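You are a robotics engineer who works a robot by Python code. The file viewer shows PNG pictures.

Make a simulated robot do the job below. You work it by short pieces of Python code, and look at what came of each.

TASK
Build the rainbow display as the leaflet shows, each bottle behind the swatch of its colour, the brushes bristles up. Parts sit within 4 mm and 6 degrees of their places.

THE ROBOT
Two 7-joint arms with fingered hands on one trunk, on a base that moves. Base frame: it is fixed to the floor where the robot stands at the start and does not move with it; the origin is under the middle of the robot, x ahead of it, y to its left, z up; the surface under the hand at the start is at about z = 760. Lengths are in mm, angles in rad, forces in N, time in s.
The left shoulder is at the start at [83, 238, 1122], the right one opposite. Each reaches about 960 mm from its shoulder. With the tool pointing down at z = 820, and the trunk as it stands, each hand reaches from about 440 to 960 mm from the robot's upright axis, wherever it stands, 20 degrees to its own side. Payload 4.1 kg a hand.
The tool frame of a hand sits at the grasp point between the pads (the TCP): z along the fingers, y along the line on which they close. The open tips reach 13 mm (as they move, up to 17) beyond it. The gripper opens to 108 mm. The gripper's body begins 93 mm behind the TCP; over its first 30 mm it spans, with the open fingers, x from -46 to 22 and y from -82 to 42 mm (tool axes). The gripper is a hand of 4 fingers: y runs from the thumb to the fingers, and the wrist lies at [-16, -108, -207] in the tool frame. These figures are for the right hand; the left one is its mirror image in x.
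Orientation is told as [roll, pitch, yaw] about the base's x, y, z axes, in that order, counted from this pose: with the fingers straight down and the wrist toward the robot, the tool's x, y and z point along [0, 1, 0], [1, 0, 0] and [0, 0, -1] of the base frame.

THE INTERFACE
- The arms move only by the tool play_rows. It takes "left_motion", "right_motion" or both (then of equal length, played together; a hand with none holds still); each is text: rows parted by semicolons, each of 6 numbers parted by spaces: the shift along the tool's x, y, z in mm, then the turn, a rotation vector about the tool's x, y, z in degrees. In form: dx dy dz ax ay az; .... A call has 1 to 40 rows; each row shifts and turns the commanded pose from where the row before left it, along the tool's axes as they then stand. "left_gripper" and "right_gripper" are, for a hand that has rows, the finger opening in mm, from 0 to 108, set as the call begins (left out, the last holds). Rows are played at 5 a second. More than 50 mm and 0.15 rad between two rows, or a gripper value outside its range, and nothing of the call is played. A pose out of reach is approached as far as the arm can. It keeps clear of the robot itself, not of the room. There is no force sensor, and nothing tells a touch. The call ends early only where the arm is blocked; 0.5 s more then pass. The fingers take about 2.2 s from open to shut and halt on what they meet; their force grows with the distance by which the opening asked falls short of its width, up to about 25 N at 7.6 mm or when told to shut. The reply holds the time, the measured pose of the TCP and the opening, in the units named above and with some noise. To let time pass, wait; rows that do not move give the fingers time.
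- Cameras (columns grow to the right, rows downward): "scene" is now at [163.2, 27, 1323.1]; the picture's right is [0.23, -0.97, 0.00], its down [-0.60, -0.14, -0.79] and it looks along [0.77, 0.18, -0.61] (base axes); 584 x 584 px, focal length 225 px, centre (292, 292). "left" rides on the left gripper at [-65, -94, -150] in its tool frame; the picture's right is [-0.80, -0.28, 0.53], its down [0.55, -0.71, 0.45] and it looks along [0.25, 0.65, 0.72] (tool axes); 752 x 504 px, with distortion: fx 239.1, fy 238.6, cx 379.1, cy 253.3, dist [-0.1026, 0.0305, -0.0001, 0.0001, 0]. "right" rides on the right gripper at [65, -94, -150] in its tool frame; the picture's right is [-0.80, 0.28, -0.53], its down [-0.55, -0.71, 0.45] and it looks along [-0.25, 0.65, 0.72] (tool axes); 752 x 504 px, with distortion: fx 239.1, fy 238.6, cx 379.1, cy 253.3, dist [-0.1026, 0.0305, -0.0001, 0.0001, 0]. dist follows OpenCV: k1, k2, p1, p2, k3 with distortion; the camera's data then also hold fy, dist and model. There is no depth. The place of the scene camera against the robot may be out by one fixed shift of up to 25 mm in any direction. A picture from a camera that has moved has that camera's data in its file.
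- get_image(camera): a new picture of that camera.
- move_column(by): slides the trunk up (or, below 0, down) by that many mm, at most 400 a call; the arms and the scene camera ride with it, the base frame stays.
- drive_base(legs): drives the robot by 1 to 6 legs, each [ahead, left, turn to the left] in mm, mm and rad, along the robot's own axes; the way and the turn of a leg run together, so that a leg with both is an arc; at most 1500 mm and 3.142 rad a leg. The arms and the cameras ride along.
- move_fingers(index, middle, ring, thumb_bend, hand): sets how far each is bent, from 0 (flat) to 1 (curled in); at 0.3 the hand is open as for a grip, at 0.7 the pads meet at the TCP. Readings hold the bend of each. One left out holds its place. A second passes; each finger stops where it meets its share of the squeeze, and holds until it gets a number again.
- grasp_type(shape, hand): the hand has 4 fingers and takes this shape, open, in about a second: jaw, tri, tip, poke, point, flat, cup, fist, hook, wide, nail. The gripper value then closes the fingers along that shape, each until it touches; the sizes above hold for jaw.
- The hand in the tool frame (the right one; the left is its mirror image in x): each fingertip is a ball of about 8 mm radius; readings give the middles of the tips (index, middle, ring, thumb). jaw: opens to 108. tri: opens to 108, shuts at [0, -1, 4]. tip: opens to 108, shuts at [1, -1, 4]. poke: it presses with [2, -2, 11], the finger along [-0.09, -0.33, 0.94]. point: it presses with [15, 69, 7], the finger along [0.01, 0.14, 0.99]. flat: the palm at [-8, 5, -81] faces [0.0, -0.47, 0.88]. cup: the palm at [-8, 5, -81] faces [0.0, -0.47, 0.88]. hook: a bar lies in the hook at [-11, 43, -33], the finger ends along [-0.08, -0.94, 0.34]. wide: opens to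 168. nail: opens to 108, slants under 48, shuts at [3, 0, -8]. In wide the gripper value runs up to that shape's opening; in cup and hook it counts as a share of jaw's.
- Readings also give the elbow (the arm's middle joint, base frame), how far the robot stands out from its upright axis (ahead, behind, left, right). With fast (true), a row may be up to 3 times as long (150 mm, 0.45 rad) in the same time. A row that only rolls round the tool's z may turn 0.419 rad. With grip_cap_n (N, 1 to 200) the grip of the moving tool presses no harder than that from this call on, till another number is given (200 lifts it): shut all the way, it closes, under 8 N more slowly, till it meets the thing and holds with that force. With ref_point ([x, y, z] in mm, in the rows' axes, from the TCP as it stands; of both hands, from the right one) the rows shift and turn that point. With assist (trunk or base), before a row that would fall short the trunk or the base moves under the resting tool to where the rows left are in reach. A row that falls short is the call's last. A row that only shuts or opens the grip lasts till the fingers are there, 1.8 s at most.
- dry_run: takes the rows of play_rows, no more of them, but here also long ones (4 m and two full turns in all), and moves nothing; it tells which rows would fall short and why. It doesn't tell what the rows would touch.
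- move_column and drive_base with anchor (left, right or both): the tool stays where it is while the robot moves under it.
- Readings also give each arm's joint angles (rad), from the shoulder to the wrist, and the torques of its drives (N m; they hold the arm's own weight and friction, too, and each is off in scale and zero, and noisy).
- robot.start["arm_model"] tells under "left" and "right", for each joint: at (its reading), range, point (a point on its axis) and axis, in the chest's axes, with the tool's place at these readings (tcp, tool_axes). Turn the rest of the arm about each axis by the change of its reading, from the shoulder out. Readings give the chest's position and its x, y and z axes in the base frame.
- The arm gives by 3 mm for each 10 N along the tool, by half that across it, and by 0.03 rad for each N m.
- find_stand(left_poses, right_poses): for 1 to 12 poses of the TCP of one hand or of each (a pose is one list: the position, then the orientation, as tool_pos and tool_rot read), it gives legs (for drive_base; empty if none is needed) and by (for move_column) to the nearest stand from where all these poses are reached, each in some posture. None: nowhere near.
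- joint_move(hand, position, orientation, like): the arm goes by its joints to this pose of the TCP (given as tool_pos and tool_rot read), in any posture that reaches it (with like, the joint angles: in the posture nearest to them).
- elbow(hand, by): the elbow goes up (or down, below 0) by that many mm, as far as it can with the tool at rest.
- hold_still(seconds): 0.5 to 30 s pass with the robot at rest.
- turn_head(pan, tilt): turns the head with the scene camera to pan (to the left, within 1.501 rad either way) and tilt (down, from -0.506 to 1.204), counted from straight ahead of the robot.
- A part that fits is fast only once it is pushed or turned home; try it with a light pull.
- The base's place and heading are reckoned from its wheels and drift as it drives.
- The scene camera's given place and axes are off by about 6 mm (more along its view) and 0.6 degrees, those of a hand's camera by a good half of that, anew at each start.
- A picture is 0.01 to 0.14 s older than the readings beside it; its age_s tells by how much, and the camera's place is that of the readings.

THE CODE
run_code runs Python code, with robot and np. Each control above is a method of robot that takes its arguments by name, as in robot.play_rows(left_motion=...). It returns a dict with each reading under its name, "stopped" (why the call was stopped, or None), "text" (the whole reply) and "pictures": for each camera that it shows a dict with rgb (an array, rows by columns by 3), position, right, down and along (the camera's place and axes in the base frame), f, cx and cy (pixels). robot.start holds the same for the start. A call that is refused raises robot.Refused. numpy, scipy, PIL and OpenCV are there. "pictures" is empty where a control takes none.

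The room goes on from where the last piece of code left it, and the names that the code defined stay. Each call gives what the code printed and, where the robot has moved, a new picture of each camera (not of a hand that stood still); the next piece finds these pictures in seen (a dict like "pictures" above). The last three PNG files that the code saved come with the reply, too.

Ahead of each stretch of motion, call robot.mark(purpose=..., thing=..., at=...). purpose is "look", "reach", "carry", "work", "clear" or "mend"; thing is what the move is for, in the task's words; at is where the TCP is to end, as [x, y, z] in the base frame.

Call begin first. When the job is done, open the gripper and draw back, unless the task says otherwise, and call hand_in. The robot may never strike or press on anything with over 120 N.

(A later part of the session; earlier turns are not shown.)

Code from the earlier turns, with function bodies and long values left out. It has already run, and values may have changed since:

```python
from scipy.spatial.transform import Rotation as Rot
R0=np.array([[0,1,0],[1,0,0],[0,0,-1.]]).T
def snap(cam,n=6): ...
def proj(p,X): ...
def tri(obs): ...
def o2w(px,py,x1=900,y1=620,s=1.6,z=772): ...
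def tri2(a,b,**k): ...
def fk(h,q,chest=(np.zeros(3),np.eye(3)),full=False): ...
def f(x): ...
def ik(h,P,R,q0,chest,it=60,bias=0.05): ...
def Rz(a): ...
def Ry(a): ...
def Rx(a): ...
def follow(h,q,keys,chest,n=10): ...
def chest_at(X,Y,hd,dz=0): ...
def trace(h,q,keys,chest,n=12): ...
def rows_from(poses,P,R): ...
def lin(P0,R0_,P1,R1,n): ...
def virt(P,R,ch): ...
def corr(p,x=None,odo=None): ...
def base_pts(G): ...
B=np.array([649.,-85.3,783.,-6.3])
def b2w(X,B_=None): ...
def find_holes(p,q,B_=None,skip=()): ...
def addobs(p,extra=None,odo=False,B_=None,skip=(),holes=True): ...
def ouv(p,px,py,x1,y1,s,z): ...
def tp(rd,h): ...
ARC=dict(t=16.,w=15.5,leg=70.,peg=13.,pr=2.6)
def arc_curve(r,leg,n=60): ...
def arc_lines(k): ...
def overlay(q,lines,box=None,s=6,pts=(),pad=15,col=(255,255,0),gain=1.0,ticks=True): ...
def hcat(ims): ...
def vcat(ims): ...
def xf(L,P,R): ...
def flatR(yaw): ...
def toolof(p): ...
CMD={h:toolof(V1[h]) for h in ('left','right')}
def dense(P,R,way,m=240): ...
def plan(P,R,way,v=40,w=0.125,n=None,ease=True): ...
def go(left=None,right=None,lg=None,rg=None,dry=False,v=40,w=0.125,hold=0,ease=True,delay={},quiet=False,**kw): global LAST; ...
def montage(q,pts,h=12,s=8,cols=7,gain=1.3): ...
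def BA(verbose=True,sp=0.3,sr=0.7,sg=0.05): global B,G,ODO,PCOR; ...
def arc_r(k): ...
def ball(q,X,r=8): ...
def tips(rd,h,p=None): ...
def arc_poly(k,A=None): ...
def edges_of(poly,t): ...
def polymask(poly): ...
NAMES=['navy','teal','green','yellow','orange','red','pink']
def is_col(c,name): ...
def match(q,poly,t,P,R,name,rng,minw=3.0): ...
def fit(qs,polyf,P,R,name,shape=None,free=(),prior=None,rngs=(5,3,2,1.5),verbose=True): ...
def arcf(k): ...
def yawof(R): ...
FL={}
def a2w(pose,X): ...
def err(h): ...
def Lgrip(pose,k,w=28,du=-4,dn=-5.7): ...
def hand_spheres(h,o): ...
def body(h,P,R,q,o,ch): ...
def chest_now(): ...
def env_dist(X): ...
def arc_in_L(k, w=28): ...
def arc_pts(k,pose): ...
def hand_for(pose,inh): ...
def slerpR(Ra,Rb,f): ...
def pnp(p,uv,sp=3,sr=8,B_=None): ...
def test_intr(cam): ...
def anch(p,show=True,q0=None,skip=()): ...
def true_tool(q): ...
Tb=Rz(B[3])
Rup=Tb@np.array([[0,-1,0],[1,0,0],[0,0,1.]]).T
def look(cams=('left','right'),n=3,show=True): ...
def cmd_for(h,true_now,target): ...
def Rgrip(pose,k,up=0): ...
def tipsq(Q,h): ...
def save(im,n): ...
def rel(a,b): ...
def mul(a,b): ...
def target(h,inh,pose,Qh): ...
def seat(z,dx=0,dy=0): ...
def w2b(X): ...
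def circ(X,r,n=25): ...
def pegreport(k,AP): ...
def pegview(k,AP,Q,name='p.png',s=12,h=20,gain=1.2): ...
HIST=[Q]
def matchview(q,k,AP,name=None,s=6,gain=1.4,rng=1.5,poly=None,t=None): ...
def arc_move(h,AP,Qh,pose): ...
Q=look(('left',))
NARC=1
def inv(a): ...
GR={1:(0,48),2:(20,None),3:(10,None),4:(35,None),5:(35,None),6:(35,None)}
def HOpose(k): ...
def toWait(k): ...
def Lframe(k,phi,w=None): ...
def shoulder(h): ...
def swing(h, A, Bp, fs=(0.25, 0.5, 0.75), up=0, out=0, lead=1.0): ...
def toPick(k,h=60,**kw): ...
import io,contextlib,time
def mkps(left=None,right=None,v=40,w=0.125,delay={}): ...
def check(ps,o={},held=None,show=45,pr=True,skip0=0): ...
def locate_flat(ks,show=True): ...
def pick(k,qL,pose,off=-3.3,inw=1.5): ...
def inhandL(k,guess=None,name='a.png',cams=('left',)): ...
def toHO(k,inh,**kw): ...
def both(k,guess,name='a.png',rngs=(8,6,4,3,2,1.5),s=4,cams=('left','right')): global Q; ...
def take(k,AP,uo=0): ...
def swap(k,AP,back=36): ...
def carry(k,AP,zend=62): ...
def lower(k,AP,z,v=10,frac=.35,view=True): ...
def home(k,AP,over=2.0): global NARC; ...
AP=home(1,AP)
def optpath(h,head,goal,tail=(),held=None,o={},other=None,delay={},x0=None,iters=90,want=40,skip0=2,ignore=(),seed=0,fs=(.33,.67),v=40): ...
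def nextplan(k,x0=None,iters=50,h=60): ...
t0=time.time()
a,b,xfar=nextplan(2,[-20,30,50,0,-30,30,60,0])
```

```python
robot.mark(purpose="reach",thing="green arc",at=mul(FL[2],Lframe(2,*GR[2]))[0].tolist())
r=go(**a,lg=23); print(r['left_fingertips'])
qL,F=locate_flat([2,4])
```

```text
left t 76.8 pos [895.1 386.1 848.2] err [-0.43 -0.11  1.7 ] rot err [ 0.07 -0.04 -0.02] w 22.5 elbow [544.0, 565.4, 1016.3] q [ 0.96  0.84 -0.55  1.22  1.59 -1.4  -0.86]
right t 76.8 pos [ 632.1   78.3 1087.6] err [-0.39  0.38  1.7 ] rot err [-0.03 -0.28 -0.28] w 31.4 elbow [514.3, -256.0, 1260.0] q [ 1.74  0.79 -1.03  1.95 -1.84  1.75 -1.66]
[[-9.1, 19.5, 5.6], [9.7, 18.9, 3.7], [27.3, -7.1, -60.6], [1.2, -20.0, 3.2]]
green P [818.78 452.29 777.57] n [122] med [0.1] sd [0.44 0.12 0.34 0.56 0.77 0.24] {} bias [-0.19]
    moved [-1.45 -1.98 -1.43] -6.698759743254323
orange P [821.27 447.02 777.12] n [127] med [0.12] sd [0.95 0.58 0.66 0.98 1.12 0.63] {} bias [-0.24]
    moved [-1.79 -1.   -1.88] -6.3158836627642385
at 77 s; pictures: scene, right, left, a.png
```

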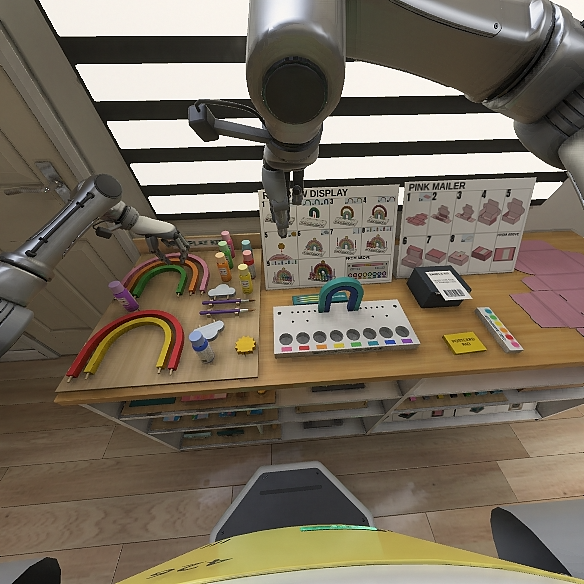

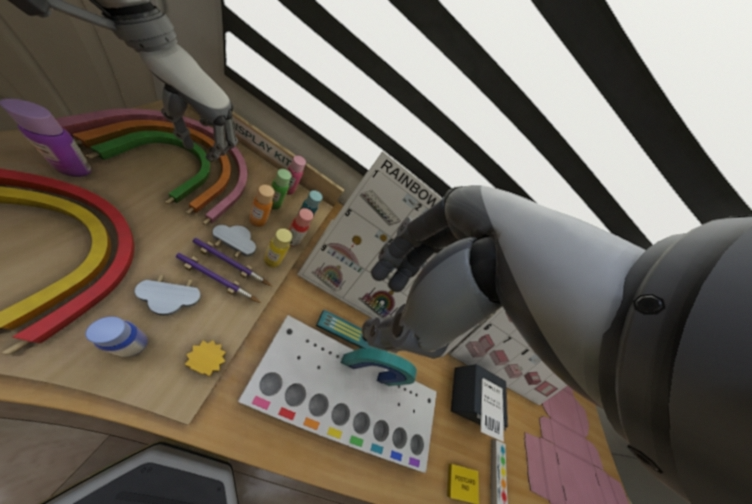

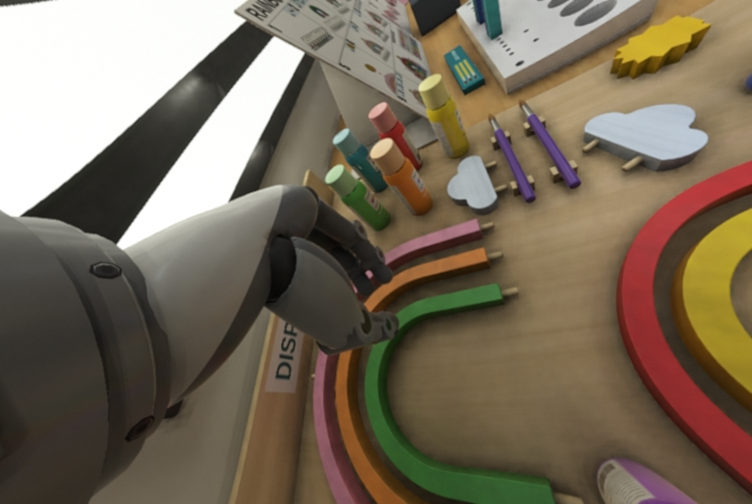

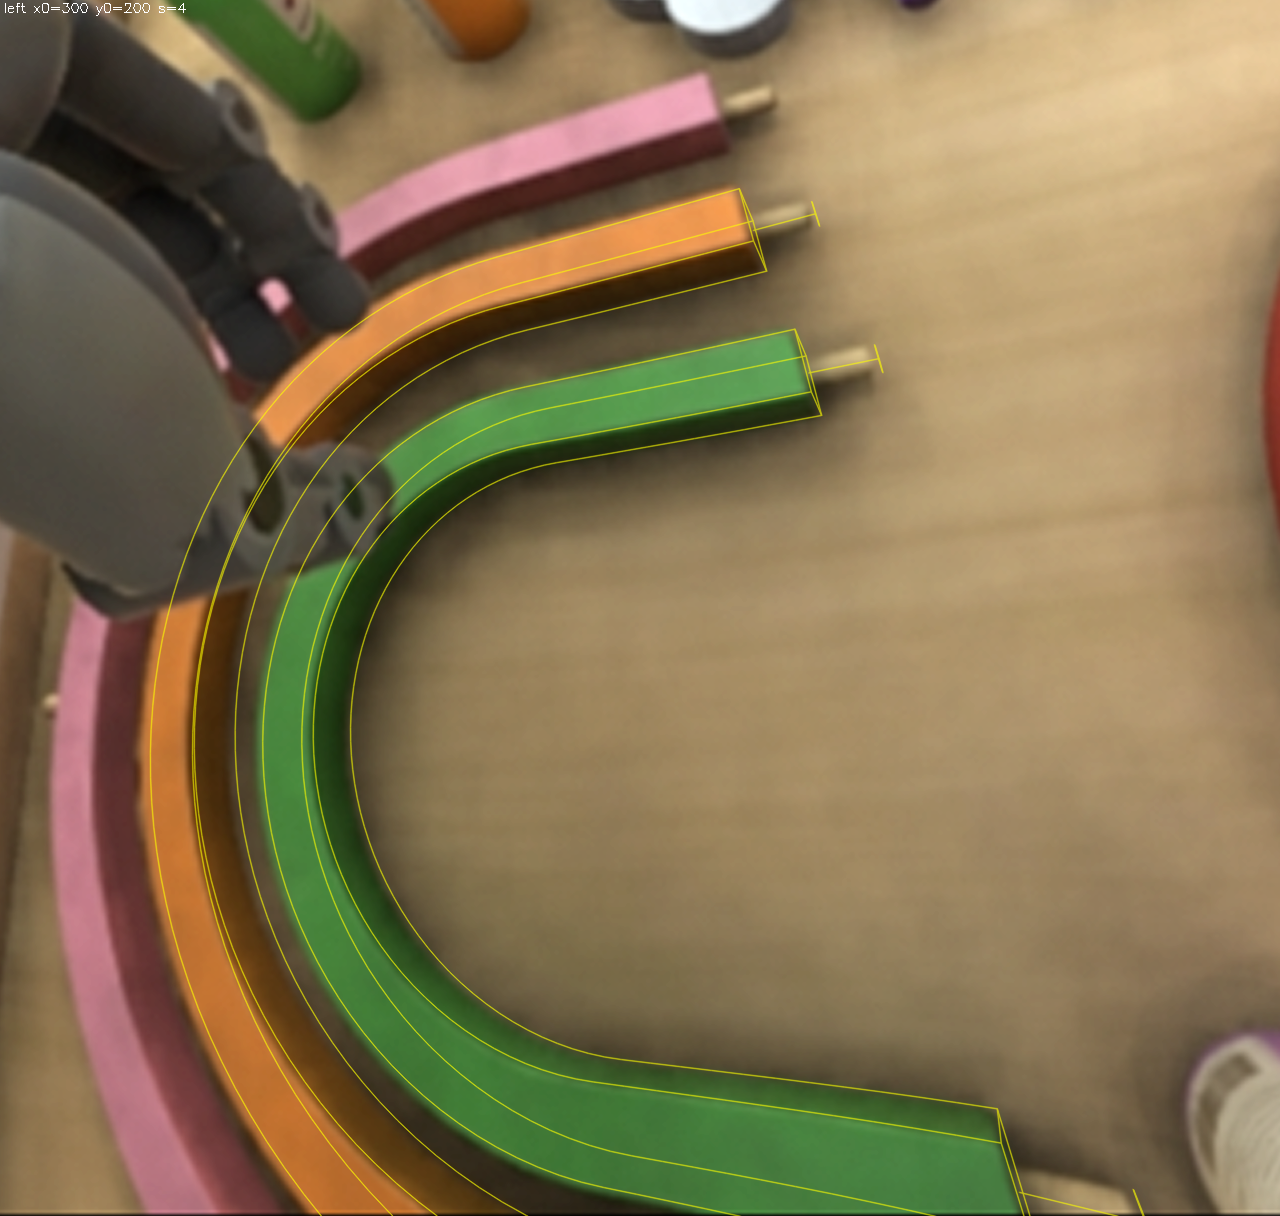

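```python
r=pick(2,qL,F[2],off=-2.5,inw=0)
r=go(left=[],lg=0); print(r['left_fingertips'],r['left_joint torques'])
robot.mark(purpose="carry",thing="green arc",at=mul(HOpose(2),Lframe(2,*GR[2]))[0].tolist())
P,R=CMD['left']
r=go(left=[(P+[0,0,15],R),(P+[4,-6,60],R)],v=22); print(r['left_fingertips'],r['left_joint torques'])
INL=inhandL(2)
```

```text
left t 78.7 pos [895.1 383.4 789.5] err [-1.02  0.36  4.46] rot err [-0.11 -0.26  0.  ] w 22.5 elbow [546.9, 551.9, 988.0] q [ 0.91  0.78 -0.56  1.15  1.56 -1.33 -0.93]
[[-9.1, 19.5, 5.6], [9.9, 17.1, 3.6], [27.3, -7.1, -60.6], [1.2, -20.0, 3.2]] [21.73, 10.42, 6.8, 4.04, -0.22, 0.43, -0.1]
tips in arc [[81.0, -6.4, 82.0], [72.2, -8.4, 99.0], [43.3, -72.5, 106.8], [40.3, -8.6, 78.1]]
left t 79.8 pos [895.9 382.9 788.1] err [-0.22 -0.14  3.06] rot err [-0.01 -0.18  0.  ] w 8.4 elbow [543.2, 548.9, 992.1] q [ 0.91  0.78 -0.56  1.15  1.56 -1.33 -0.93]
[[-10.2, 9.9, 5.1], [10.0, 11.1, 4.1], [27.4, -7.1, -62.0], [0.6, -14.2, 2.7]] [23.01, 11.85, 7.35, 4.58, -0.22, 0.35, -0.03]
left t 81.3 pos [899.1 376.9 846.6] err [-1.02 -0.14  1.56] rot err [-0.03 -0.12  0.12] w 4.9 elbow [551.1, 558.9, 1014.0] q [ 0.96  0.82 -0.54  1.21  1.57 -1.4  -0.85]
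[[-10.6, 9.0, 4.4], [7.6, 11.1, 4.8], [27.6, -4.5, -71.4], [0.6, -14.2, 2.7]] [25.77, 12.58, 9.52, 4.78, -0.18, 0.47, 0.06]
green P [827.83 453.86 837.08] n [62] med [0.14] sd [0.65 0.46 0.65 0.97 0.91 0.82] {} bias [0.17]
TCP in arc [64.53 -9.82 81.3 ] turn [-0.46 -1.1   2.03]
at 81 s; pictures: scene, left, a.png
```

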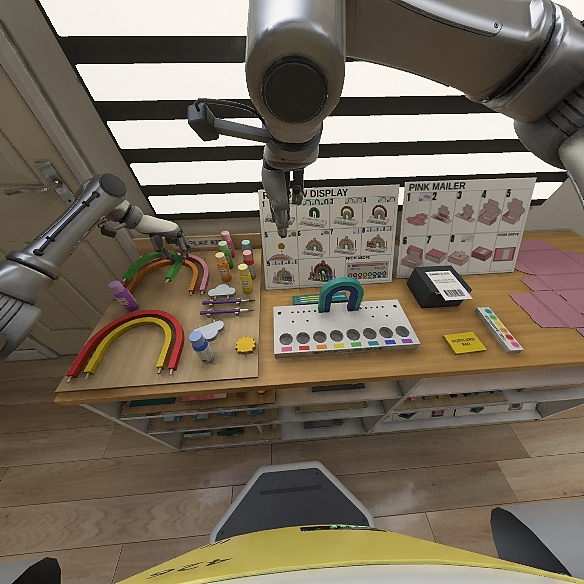

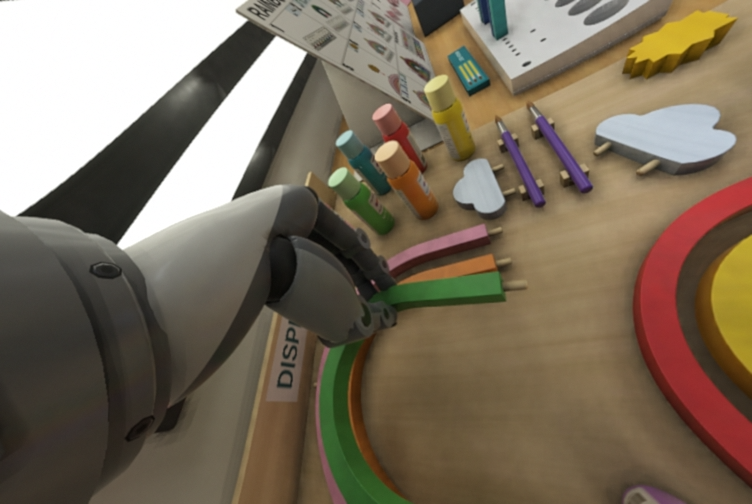

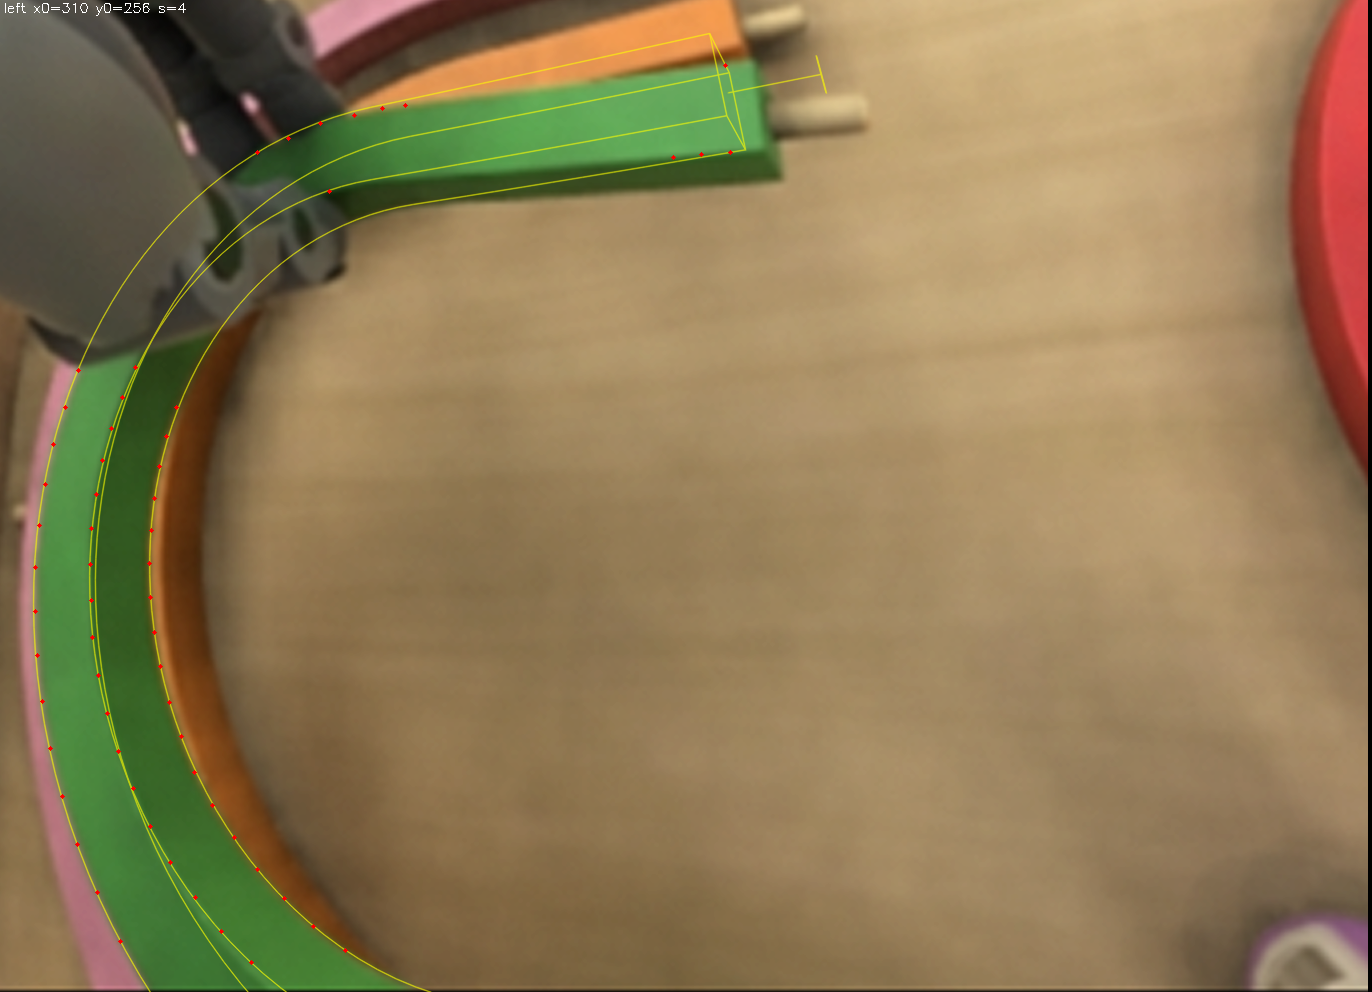

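```python
def score(qs,k,pose,poly=None,t=None,name=None):
    s=0
    for q in qs:
        pl=arc_poly(k) if poly is None else poly
        I,m,n,cr=match(q,pl,t or ARC['t'],*pose,name or NAMES[k],1.5); X=edges_of(pl,t or ARC['t'])[0]@pose[1].T+pose[0]
        s+=np.exp(-(((proj(q,X[I])-m)*n).sum(1)/.7)**2).sum()
    return s
def multifit(qs,k,g,piv,n=14,sd=(3,5),seed=0):
    rng=np.random.default_rng(seed); best=None; c=a2w(g,[0,0,ARC['leg']])
    st=[g]+[(c+Rot.from_rotvec(g[1][:,1]*np.radians(a)).as_matrix()@(g[0]-c),Rot.from_rotvec(g[1][:,1]*np.radians(a)).as_matrix()@g[1]) for a in (-8,-4,4,8)]
    for i in range(n):
        D=Rot.from_rotvec(np.radians(rng.normal(0,sd[1],3))).as_matrix(); st.append((piv+D@(g[0]-piv)+rng.normal(0,sd[0],3),D@g[1]))
    for s_ in st:
        try: p=fit(qs,arcf(k),*s_,NAMES[k],prior=[10]*6,rngs=(8,6,4,3,2),verbose=False)[:2]
        except Exception as e: continue
        sc=score(qs,k,p)
        if best is None or sc>best[0]: best=(sc,p)
    print('score',round(best[0])); return fit(qs,arcf(k),*best[1],NAMES[k],prior=[10]*6,rngs=(3,2,1.5))[:2]
def inhandL(k,guess=None,name='a.png',cams=('left','right'),n=10):
    qs=[corr(snap(c,3)) for c in cams]; TL_=true_tool(qs[0]); g=inv(Lframe(k,*GR[k])) if guess is None else guess
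    p=multifit(qs[:1],k,mul(TL_,g),TL_[0],n=n); o=rel(TL_,p)
    Lf=inv(o); print('TCP in arc',Lf[0],'radial',np.hypot(Lf[0][0],max(0,Lf[0][2]-61.5))-arc_r(k),'turn',np.degrees(Rot.from_matrix(o[1]@Lframe(k,*GR[k])[1]).as_rotvec()))
    save(hcat([matchview(q,k,p,s=3) for q in qs]),name); return o
INL=inhandL(2)
```

```text
score 77
green P [829.55 459.56 836.37] n [85] med [0.12] sd [0.48 0.22 0.53 0.86 0.71 0.62] {} bias [0.09]
TCP in arc [ 63.01 -10.03  86.44] radial 1.36650996167171 turn [-0.85 -1.24  7.16]
at 81 s; pictures: a.png
```

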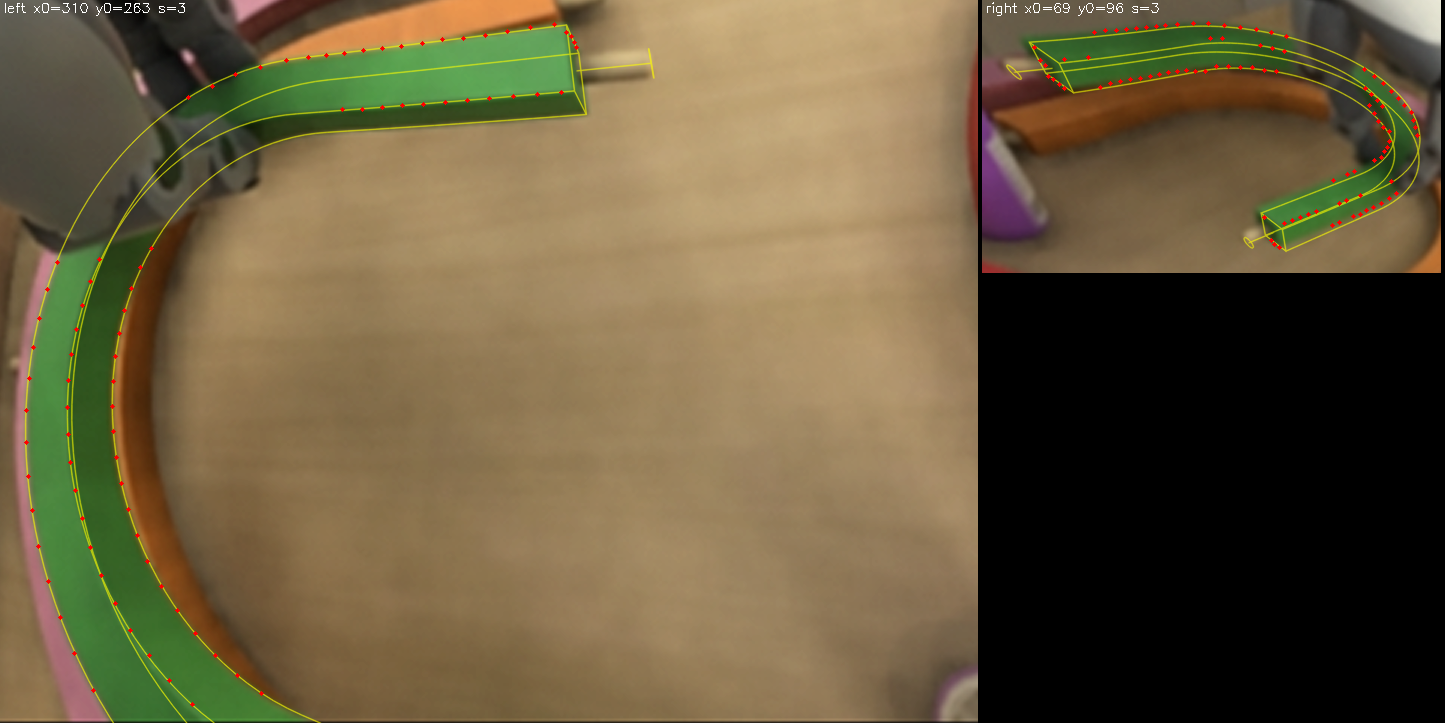

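```python
def hoplan(k,inh,x0,iters=40,rise=55,fs=(.33,.67)):
    P,R=CMD['left']; goal=hand_for(HOpose(k),inh)
    return optpath('left',[(P+[0,-8,rise],slerpR(R,goal[1],.05))],goal,held=('left',arc_pts(k,inh)),x0=x0,iters=iters,skip0=3,ignore=('held-rainbow','left-rainbow'),fs=fs)
a,b,xfarho=hoplan(2,INL,[25,20,45,-7,35,0,40,30])
```

```text
x [25.0, -42.0, 72.0, 2.0, -22.0, -6.0, 23.0, 56.0] cost 48.9
20 clear: {'left-blue': (43, 13, 24), 'held-rainbow': (41, 19, 246), 'held-hand': (39, 19, 15), 'hands': (42, 16, 1215)} {'left': (0.21, 'j', 4, 'row', 12)} {'left': [0.12, 0.02, -0.92, 2.15, -0.87, -0.53, -0.4]}
20 rows: every row is in reach
at 81 s; pictures: scene
```

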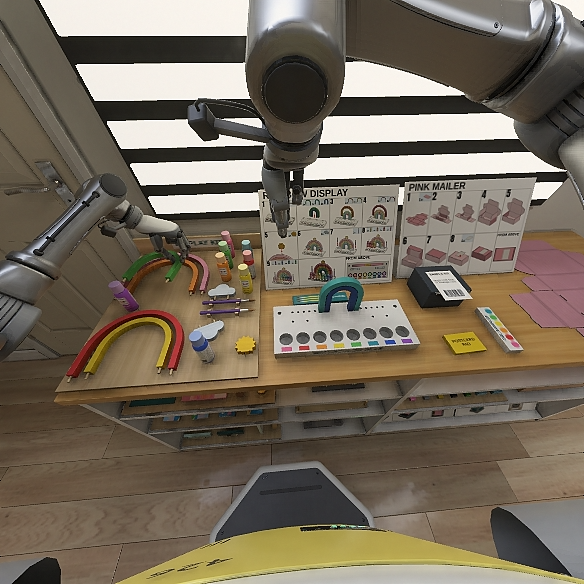

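```python
r=go(**a); print(r['left_fingertips'])
def both(k,guess,name='a.png',rngs=(8,6,4,3,2,1.5),s=4,cams=('left','right'),multi=0):
    global Q
    Q=look(cams); HIST.append(Q); g=guess(Q) if callable(guess) else guess
    if multi: AP=multifit(list(Q.values()),k,g,true_tool(Q['left'])[0],n=multi)
    else: AP=fit(list(Q.values()),arcf(k),*g,NAMES[k],prior=[5,5,5,5,5,5],rngs=rngs)[:2]
    print('   at',w2b(AP[0]),'tilt',np.degrees(Rz(B[3]).T@Rot.from_matrix(AP[1]@Rup.T).as_rotvec()))
    if name: save(hcat([matchview(q,k,AP,s=s) for q in Q.values()]),name)
    return AP
AP=both(2,lambda Q: mul(true_tool(Q['left']),INL),multi=8,s=3)
print('TCP in arc',rel(AP,true_tool(Q['left']))[0])
```

```text
left t 86.5 pos [614.   14.2 990.9] err [-1.23 -2.29  0.26] rot err [ 0.29 -0.06 -0.34] w 6.2 elbow [265.3, 347.1, 741.4] q [ 0.1   0.   -0.92  2.16 -0.84 -0.52 -0.46]
[[-8.1, 10.2, 4.8], [10.7, 10.0, 4.1], [27.6, -4.5, -71.4], [0.6, -14.2, 2.7]]
left 7 holes rms 0.03 shift [1.06 0.2  0.59] [-1.04  0.71  0.56]
right 13 holes rms 0.05 shift [ 0.35  1.32 -1.07] [-0.86 -0.24  1.3 ]
score 124
green P [628.06  69.35 900.43] n [91, 71] med [0.17, 0.17] sd [0.3  0.17 0.11 0.26 0.27 0.2 ] {} bias [0.15 0.06]
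   at [-35.4  143.37 111.23] tilt [-4.75 -0.18  1.85]
TCP in arc [62.82 -9.91 85.85]
at 87 s; pictures: scene, left, a.png
```

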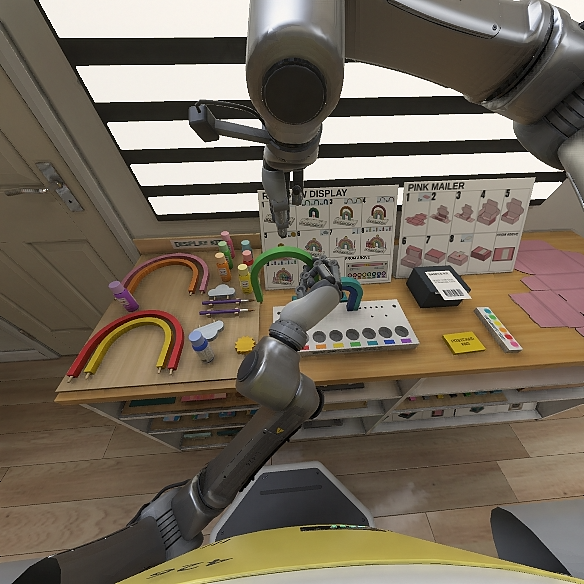

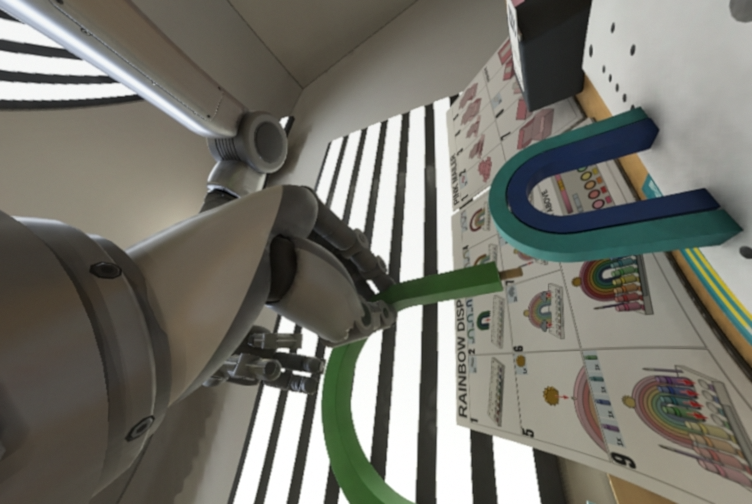

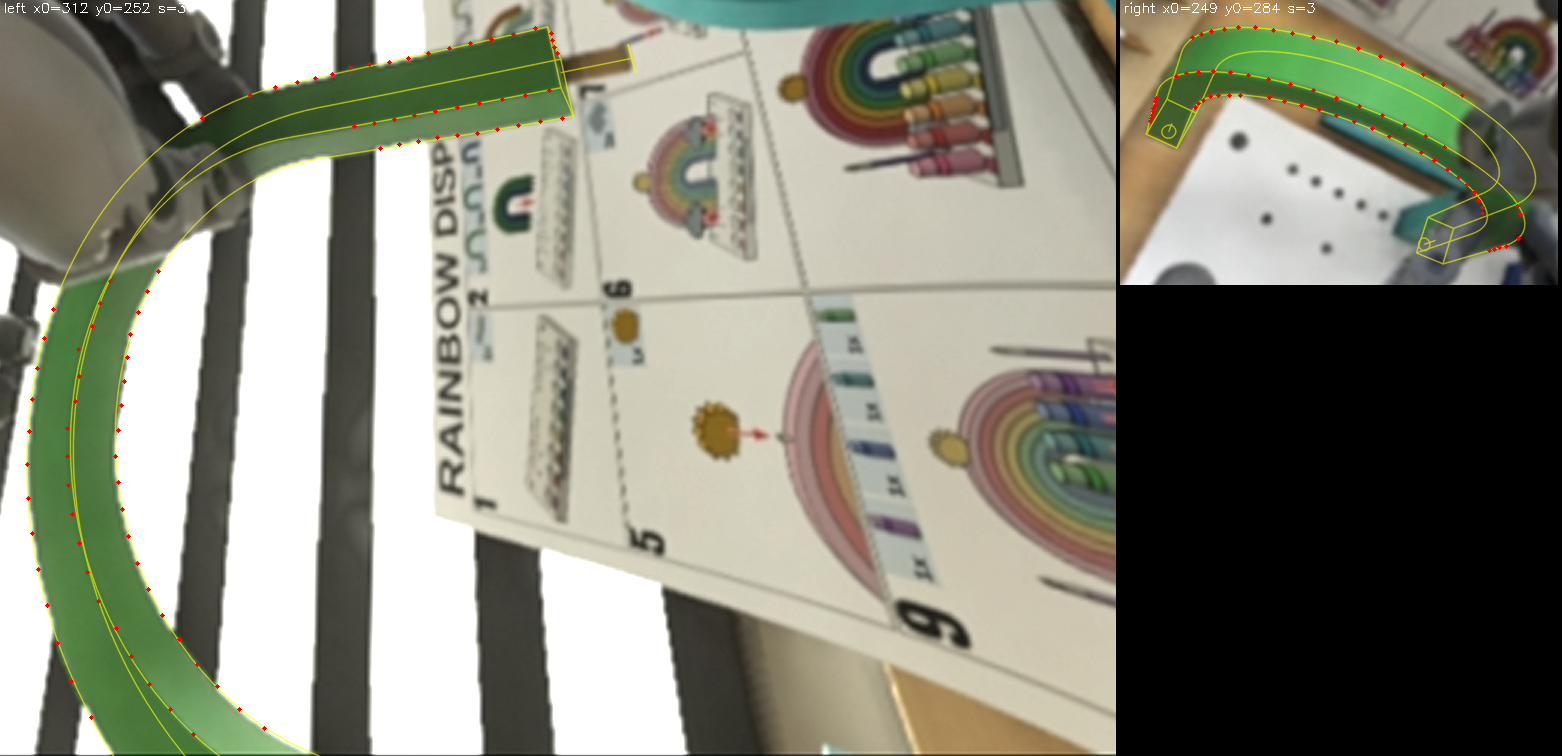

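```python
Rho=Tb@Ry(-90)@Rz(-90)@R0
def swap(k,AP,watch=(-76,95,165),Rw=None):
    r=go(right=[],rg=0); print(r['right_fingertips'])
    P,R=CMD['left']; Wp=b2w(watch); Rw=Rho if Rw is None else Rw; robot.mark(purpose="clear",thing=NAMES[k]+" arc",at=Wp.tolist())
    go(left=[],lg=28,quiet=True)
    way=[(P+R@[0,0,-26],R),(Wp,Rw)]
    check(mkps(left=way,v=20),{'left':28},('right',arc_pts(k,rel(CMD['right'],AP))),skip0=2)
    go(left=way,v=20)
    AP=both(k,AP,rngs=(6,4,3,2,1.5),s=3); print('tips about the top',((tipsq(Q,'right')-AP[0])@AP[1]-[0,0,ARC['leg']+arc_r(k)]).round(1).tolist())
    return AP
AP,t=take(2,AP)
if np.abs(t[[0,1,3],2]).max()<3.5 and abs(t[3,1]+t[0,1])<6: AP=swap(2,AP)
```

```text
7 clear: {'hands': (35, 6, 1010)} {'right': (0.27, 'j', 6, 'row', 0)} {'right': [1.75, 0.73, -1.2, 1.96, -1.89, 1.67, -1.64]}
right t 89.2 pos [ 629.    83.3 1031.2] err [-1.15  0.65  0.4 ] rot err [ 0.    0.05 -0.16] w 31.4 elbow [519.2, -238.2, 1252.9] q [ 1.74  0.74 -1.18  1.98 -1.89  1.7  -1.63]
left 7 holes rms 0.04 shift [1.26 0.21 0.54] [-0.64  0.69  0.4 ]
right 14 holes rms 0.04 shift [-0.3  -0.62 -0.06] [-0.39  0.51 -0.74]
green P [626.83  69.11 899.88] n [86, 81] med [0.23, 0.14] sd [0.3  0.16 0.11 0.26 0.27 0.18] {} bias [ 0.07 -0.  ]
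   at [-36.6  143.   110.68] tilt [-5.17  0.07  2.51]
tips about the top [[-9.7, 23.3, -0.1], [9.0, 24.1, -0.9], [25.5, -7.5, 63.5], [0.7, -24.1, 0.5]]
right t 90.5 pos [ 629.    83.  1031.1] err [-1.15  0.35  0.3 ] rot err [-0.01 -0.06 -0.16] w 15.0 elbow [519.2, -238.2, 1252.9] q [ 1.74  0.74 -1.18  1.98 -1.9   1.7  -1.63]
[[9.1, 15.0, 4.0], [-9.4, 15.4, 3.7], [-27.0, -6.7, -61.6], [-0.5, -12.5, 3.2]]
8 clear: {'held-rainbow': (35, 2, 335), 'held-hand': (22, 2, 0)} {'left': (0.2, 'j', 4, 'row', 7)} {'left': [0.29, 0.22, -1.13, 2.31, -0.65, -0.96, -0.76]}
left t 94.3 pos [581.2  27.  954.6] err [-0.93  0.99  0.4 ] rot err [-0.11 -0.4  -0.12] w 28.4 elbow [335.6, 411.1, 755.4] q [ 0.26  0.2  -1.14  2.32 -0.66 -0.96 -0.79]
left 28 holes rms 0.10 shift [ 0.54 -0.27 -0.5 ] [-2.2  0.   1.3]
right 17 holes rms 0.06 shift [-0.19 -0.76  0.1 ] [-0.56  0.23 -0.4 ]
green P [625.27  70.8  899.75] n [107, 115] med [0.36, 0.11] sd [0.17 0.15 0.13 0.28 0.19 0.14] {} bias [0.03 0.12]
   at [-38.34 144.49 110.55] tilt [-4.72  1.17  0.01]
tips about the top [[-9.3, 14.8, -0.1], [8.0, 15.1, 0.4], [27.4, -5.6, 74.4], [0.0, -13.1, 0.3]]
at 94 s; pictures: scene, right, left, a.png
```

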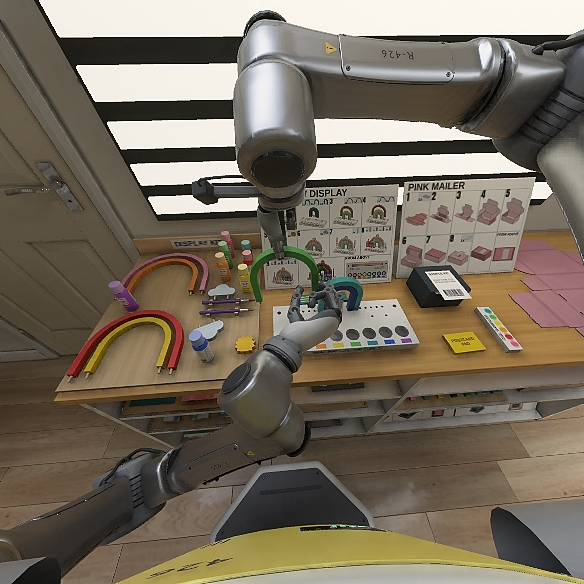

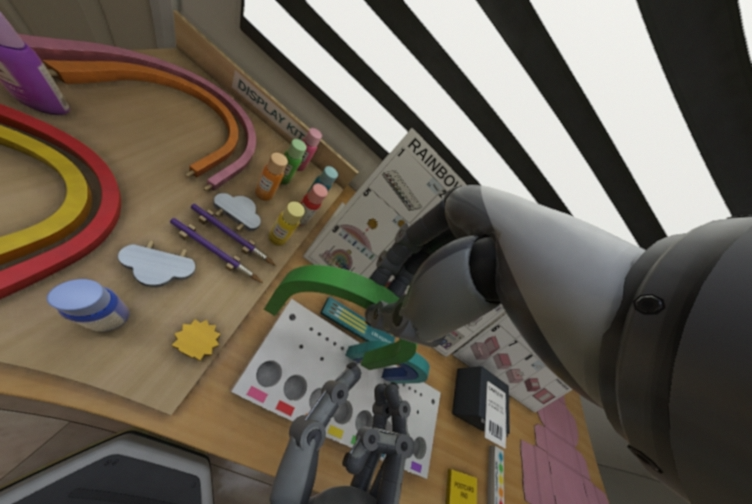

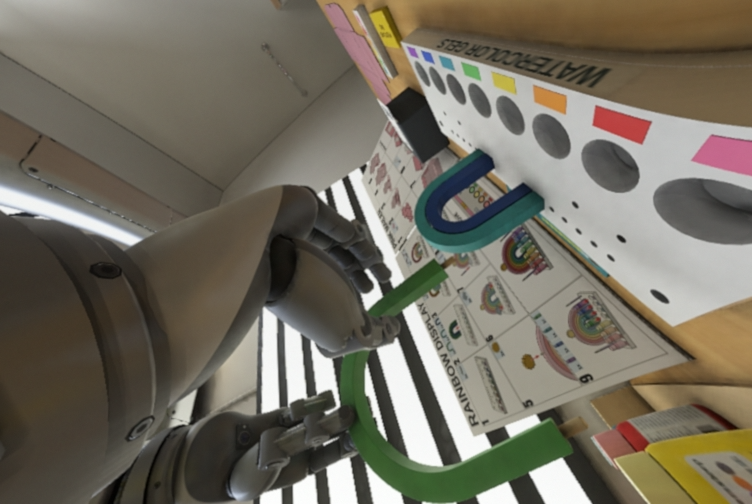

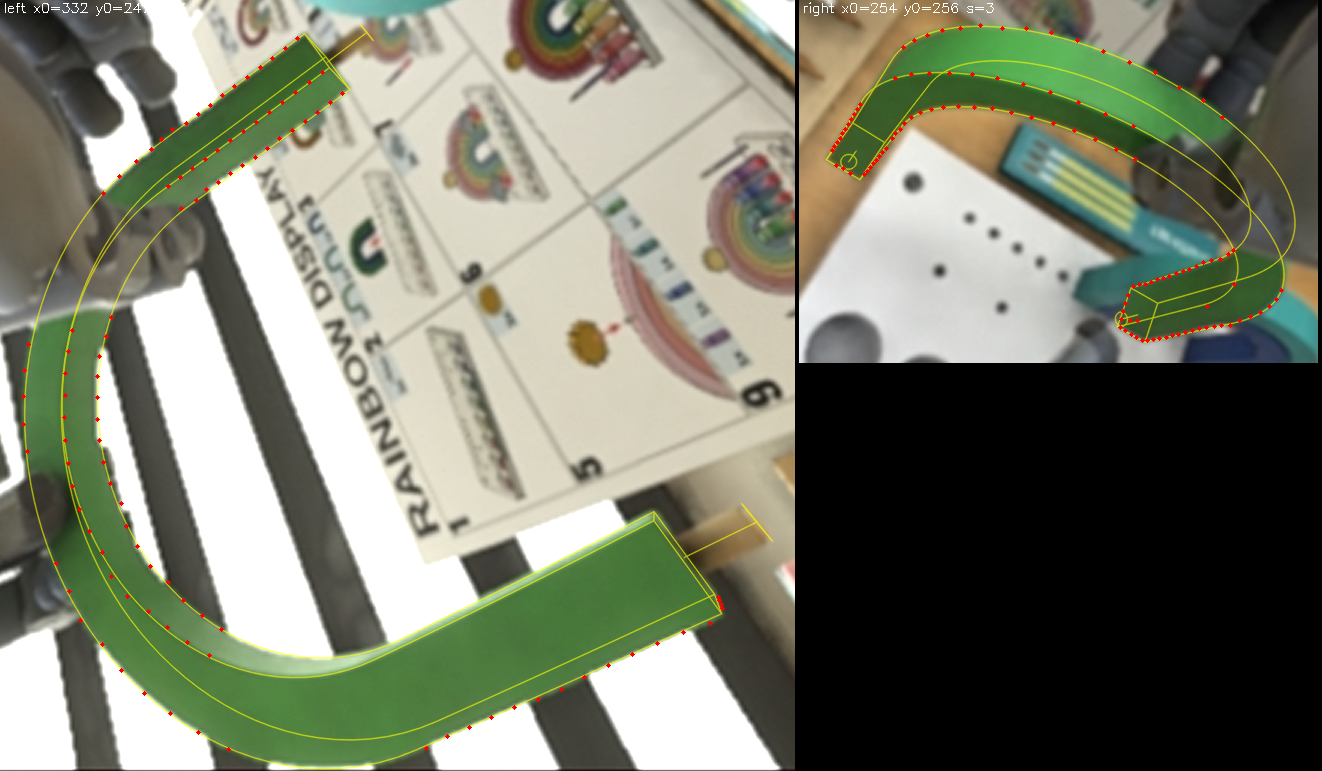

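```python
AP=carry(2,AP,68)
AP,t=lower(2,AP,17.5)
```

```text
11 clear: {'held-rainbow': (1, 10, 0), 'held-hand': (23, 0, 0), 'hands': (41, 3, 1015)} {'right': (0.34, 'j', 6, 'row', 0)} {'right': [1.54, 1.2, -1.23, 2.1, -1.96, 1.35, -1.86]}
right t 97.0 pos [644.7 -77.3 990.1] err [-2.87 -1.55  1.32] rot err [ 0.25 -0.11  0.13] w 11.9 elbow [412.0, -392.1, 1209.4] q [ 1.48  1.2  -1.13  2.13 -1.96  1.4  -1.88]
left 26 holes rms 0.11 shift [-0.59 -0.73 -0.45] [-3.   -1.11  1.57]
right 22 holes rms 0.06 shift [ 0.41 -0.33 -0.15] [0.43 0.25 1.41]
green P [644.98 -75.52 857.12] n [125, 121] med [0.11, 0.11] sd [0.15 0.14 0.15 0.2  0.15 0.11] {} bias [0.11 0.12]
   at [-1.81  1.44 67.92] tilt [0.61 0.26 2.27]
peg tips vs holes (ahead,left,up): L [-4.51  1.53 54.33] R [ 0.75  1.64 52.91] tilt deg [0.61 0.26 2.27]
right t 99.1 pos [648.3 -76.5 939.6] err [-0.47 -0.59  1.24] rot err [ 0.11 -0.14  0.15] w 11.8 elbow [425.1, -385.6, 1185.4] q [ 1.41  1.15 -1.18  2.15 -2.09  1.41 -1.78]
[22.57, 6.5, 11.15, 0.49, -0.15, -0.32, 0.1]
left 26 holes rms 0.10 shift [-0.64 -0.68 -0.49] [-3.15 -1.36  1.6 ]
right 20 holes rms 0.07 shift [ 0.27  0.09 -0.79] [-1.13 -0.63 -0.29]
green P [648.48 -77.27 806.86] n [130, 100] med [0.15, 0.19] sd [0.21 0.16 0.13 0.21 0.19 0.16] {} bias [-0.11 -0.06]
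   at [ 1.87  0.11 17.66] tilt [-0.03 -0.15  0.33]
peg tips vs holes (ahead,left,up): L [1.52 0.1  3.33] R [2.29 0.1  3.39] tilt deg [-0.03 -0.15  0.33]
at 99 s; pictures: scene, right, a.png, p.png
```

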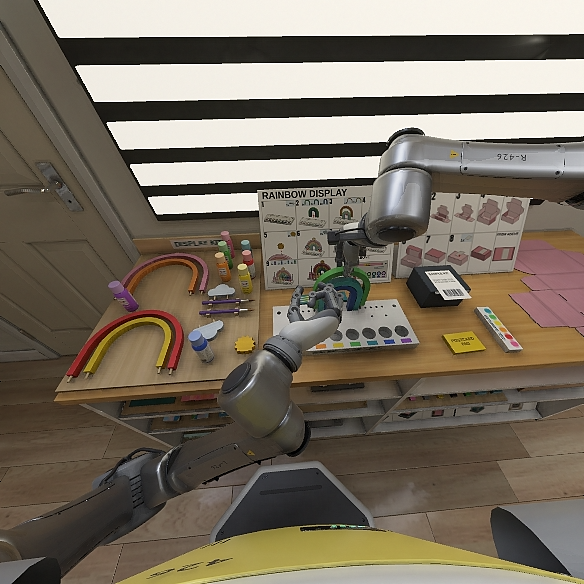

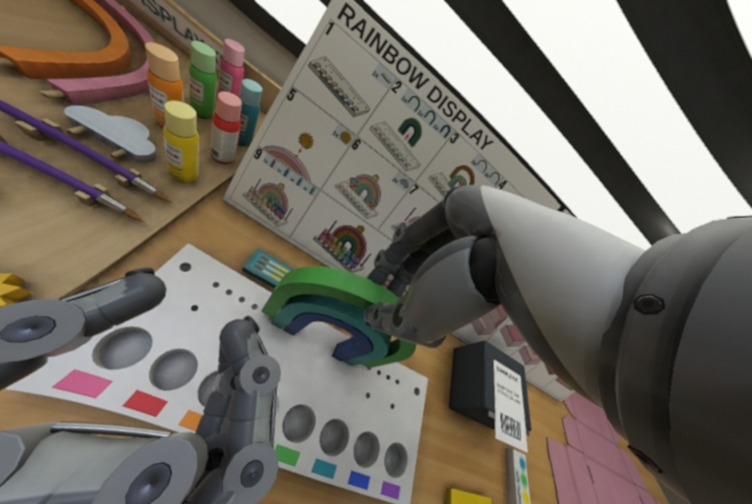

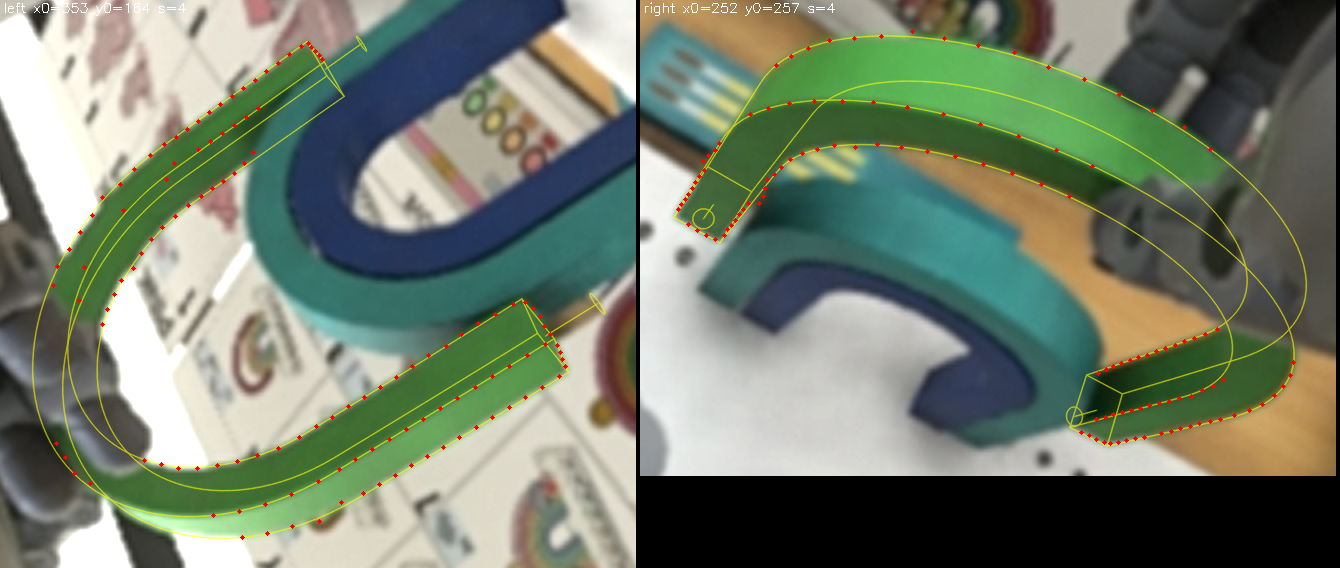

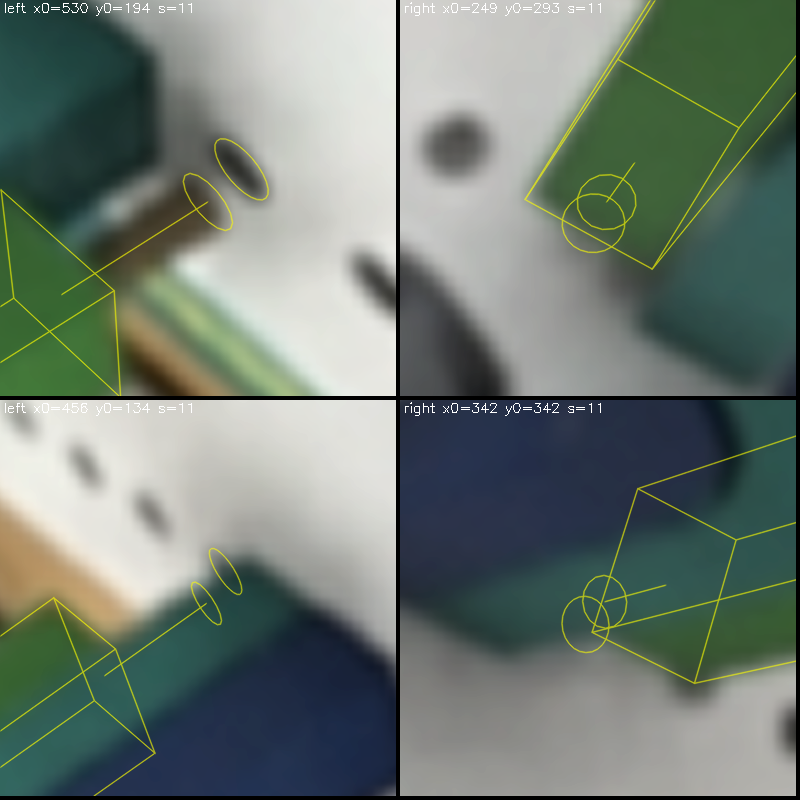

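```python
def insert(k,AP,t,tries=3):
    robot.mark(purpose="work",thing=NAMES[k]+" arc",at=Rgrip(seat(0),k)[0].tolist())
    for i in range(tries):
        e=max(np.hypot(*t[0][:2]),np.hypot(*t[1][:2]))
        if e<1.05: break
        AP,t=lower(k,AP,max(15.8,w2b(AP[0])[2]-1.2),v=2,frac=.5)
    else:
        if max(np.hypot(*t[0][:2]),np.hypot(*t[1][:2]))>=1.05: return AP,t,False
    AP,t=lower(k,AP,10,v=2.2,frac=.15)
    return AP,t,max(t[0][2],t[1][2])<-2
AP,t,ok=insert(2,AP,t); print(ok)
if ok: AP=home(2,AP)
```

```text
right t 100.2 pos [645.9 -76.1 938.1] err [-1.35 -0.2   0.94] rot err [ 0.07 -0.24 -0.09] w 11.7 elbow [423.9, -388.4, 1183.9] q [ 1.41  1.15 -1.18  2.15 -2.1   1.42 -1.77]
[21.62, 6.35, 10.51, 0.27, -0.21, -0.22, 0.05]
left 26 holes rms 0.12 shift [-0.64 -0.75 -0.43] [-3.13 -1.34  1.63]
right 21 holes rms 0.08 shift [ 0.28  0.29 -0.77] [-0.73  0.32  1.43]
green P [646.99 -77.27 804.55] n [131, 102] med [0.15, 0.19] sd [0.21 0.19 0.14 0.29 0.19 0.16] {} bias [-0.07 -0.1 ]
   at [ 0.39 -0.06 15.35] tilt [ 0.04 -0.22  0.04]
peg tips vs holes (ahead,left,up): L [ 0.39 -0.05  1.09] R [ 0.49 -0.05  1.01] tilt deg [ 0.04 -0.22  0.04]
right t 101.7 pos [646.7 -76.7 933.7] err [-0.68 -0.93  1.88] rot err [0.27 0.1  0.01] w 11.7 elbow [424.0, -387.6, 1181.1] q [ 1.4   1.14 -1.19  2.15 -2.1   1.41 -1.77]
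[21.68, 6.63, 10.29, 0.87, -0.19, -0.27, 0.08]
left 25 holes rms 0.11 shift [-0.63 -0.67 -0.49] [-3.07 -1.3   1.51]
right 20 holes rms 0.07 shift [ 1.11  0.74 -0.  ] [-1.03 -0.72 -0.4 ]
green P [645.92 -76.39 800.45] n [129, 100] med [0.15, 0.23] sd [0.2  0.16 0.13 0.22 0.18 0.16] {} bias [-0.09 -0.04]
   at [-0.77  0.68 11.25] tilt [0.08 0.32 0.18]
peg tips vs holes (ahead,left,up): L [-1.07  0.7  -2.95] R [-0.64  0.7  -3.14] tilt deg [0.08 0.32 0.18]
True
right t 103.0 pos [645.9 -76.7 922.7] err [-1.48 -0.93  3.74] rot err [ 0.25 -0.02  0.01] w 12.9 elbow [427.9, -388.2, 1174.8] q [ 1.38  1.14 -1.2   2.15 -2.12  1.4  -1.76]
[19.29, 6.86, 8.76, 0.02, 0.22, -0.06, 0.01]
left 25 holes rms 0.12 shift [-0.69 -0.71 -0.47] [-3.22 -1.5   1.77]
right 17 holes rms 0.06 shift [0.82 0.34 0.03] [-1.86  1.27  0.62]
green P [646.38 -77.47 789.8 ] n [113, 98] med [0.1, 0.13] sd [0.17 0.14 0.12 0.19 0.16 0.13] {} bias [-0.04  0.08]
   at [-0.2  -0.33  0.6 ] tilt [ 0.03 -0.01 -0.46]
peg tips vs holes (ahead,left,up): L [  0.34  -0.33 -13.67] R [ -0.73  -0.32 -13.72] tilt deg [ 0.03 -0.01 -0.46]
left 24 holes rms 0.10 shift [-0.67 -0.7  -0.48] [-3.17 -1.54  1.7 ]
right 17 holes rms 0.06 shift [ 2.16  0.04 -1.5 ] [ 0.94 -1.26  0.11]
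green P [646.36 -77.56 789.8 ] n [114, 95] med [0.12, 0.14] sd [0.19 0.16 0.12 0.21 0.16 0.13] {} bias [-0.01  0.1 ]
   at [-0.2  -0.42  0.61] tilt [-0.01 -0.05 -0.47]
peg tips vs holes (ahead,left,up): L [  0.35  -0.43 -13.71] R [ -0.73  -0.42 -13.68] tilt deg [-0.01 -0.05 -0.47]
at 104 s; pictures: scene, right, p.png, a.png
```

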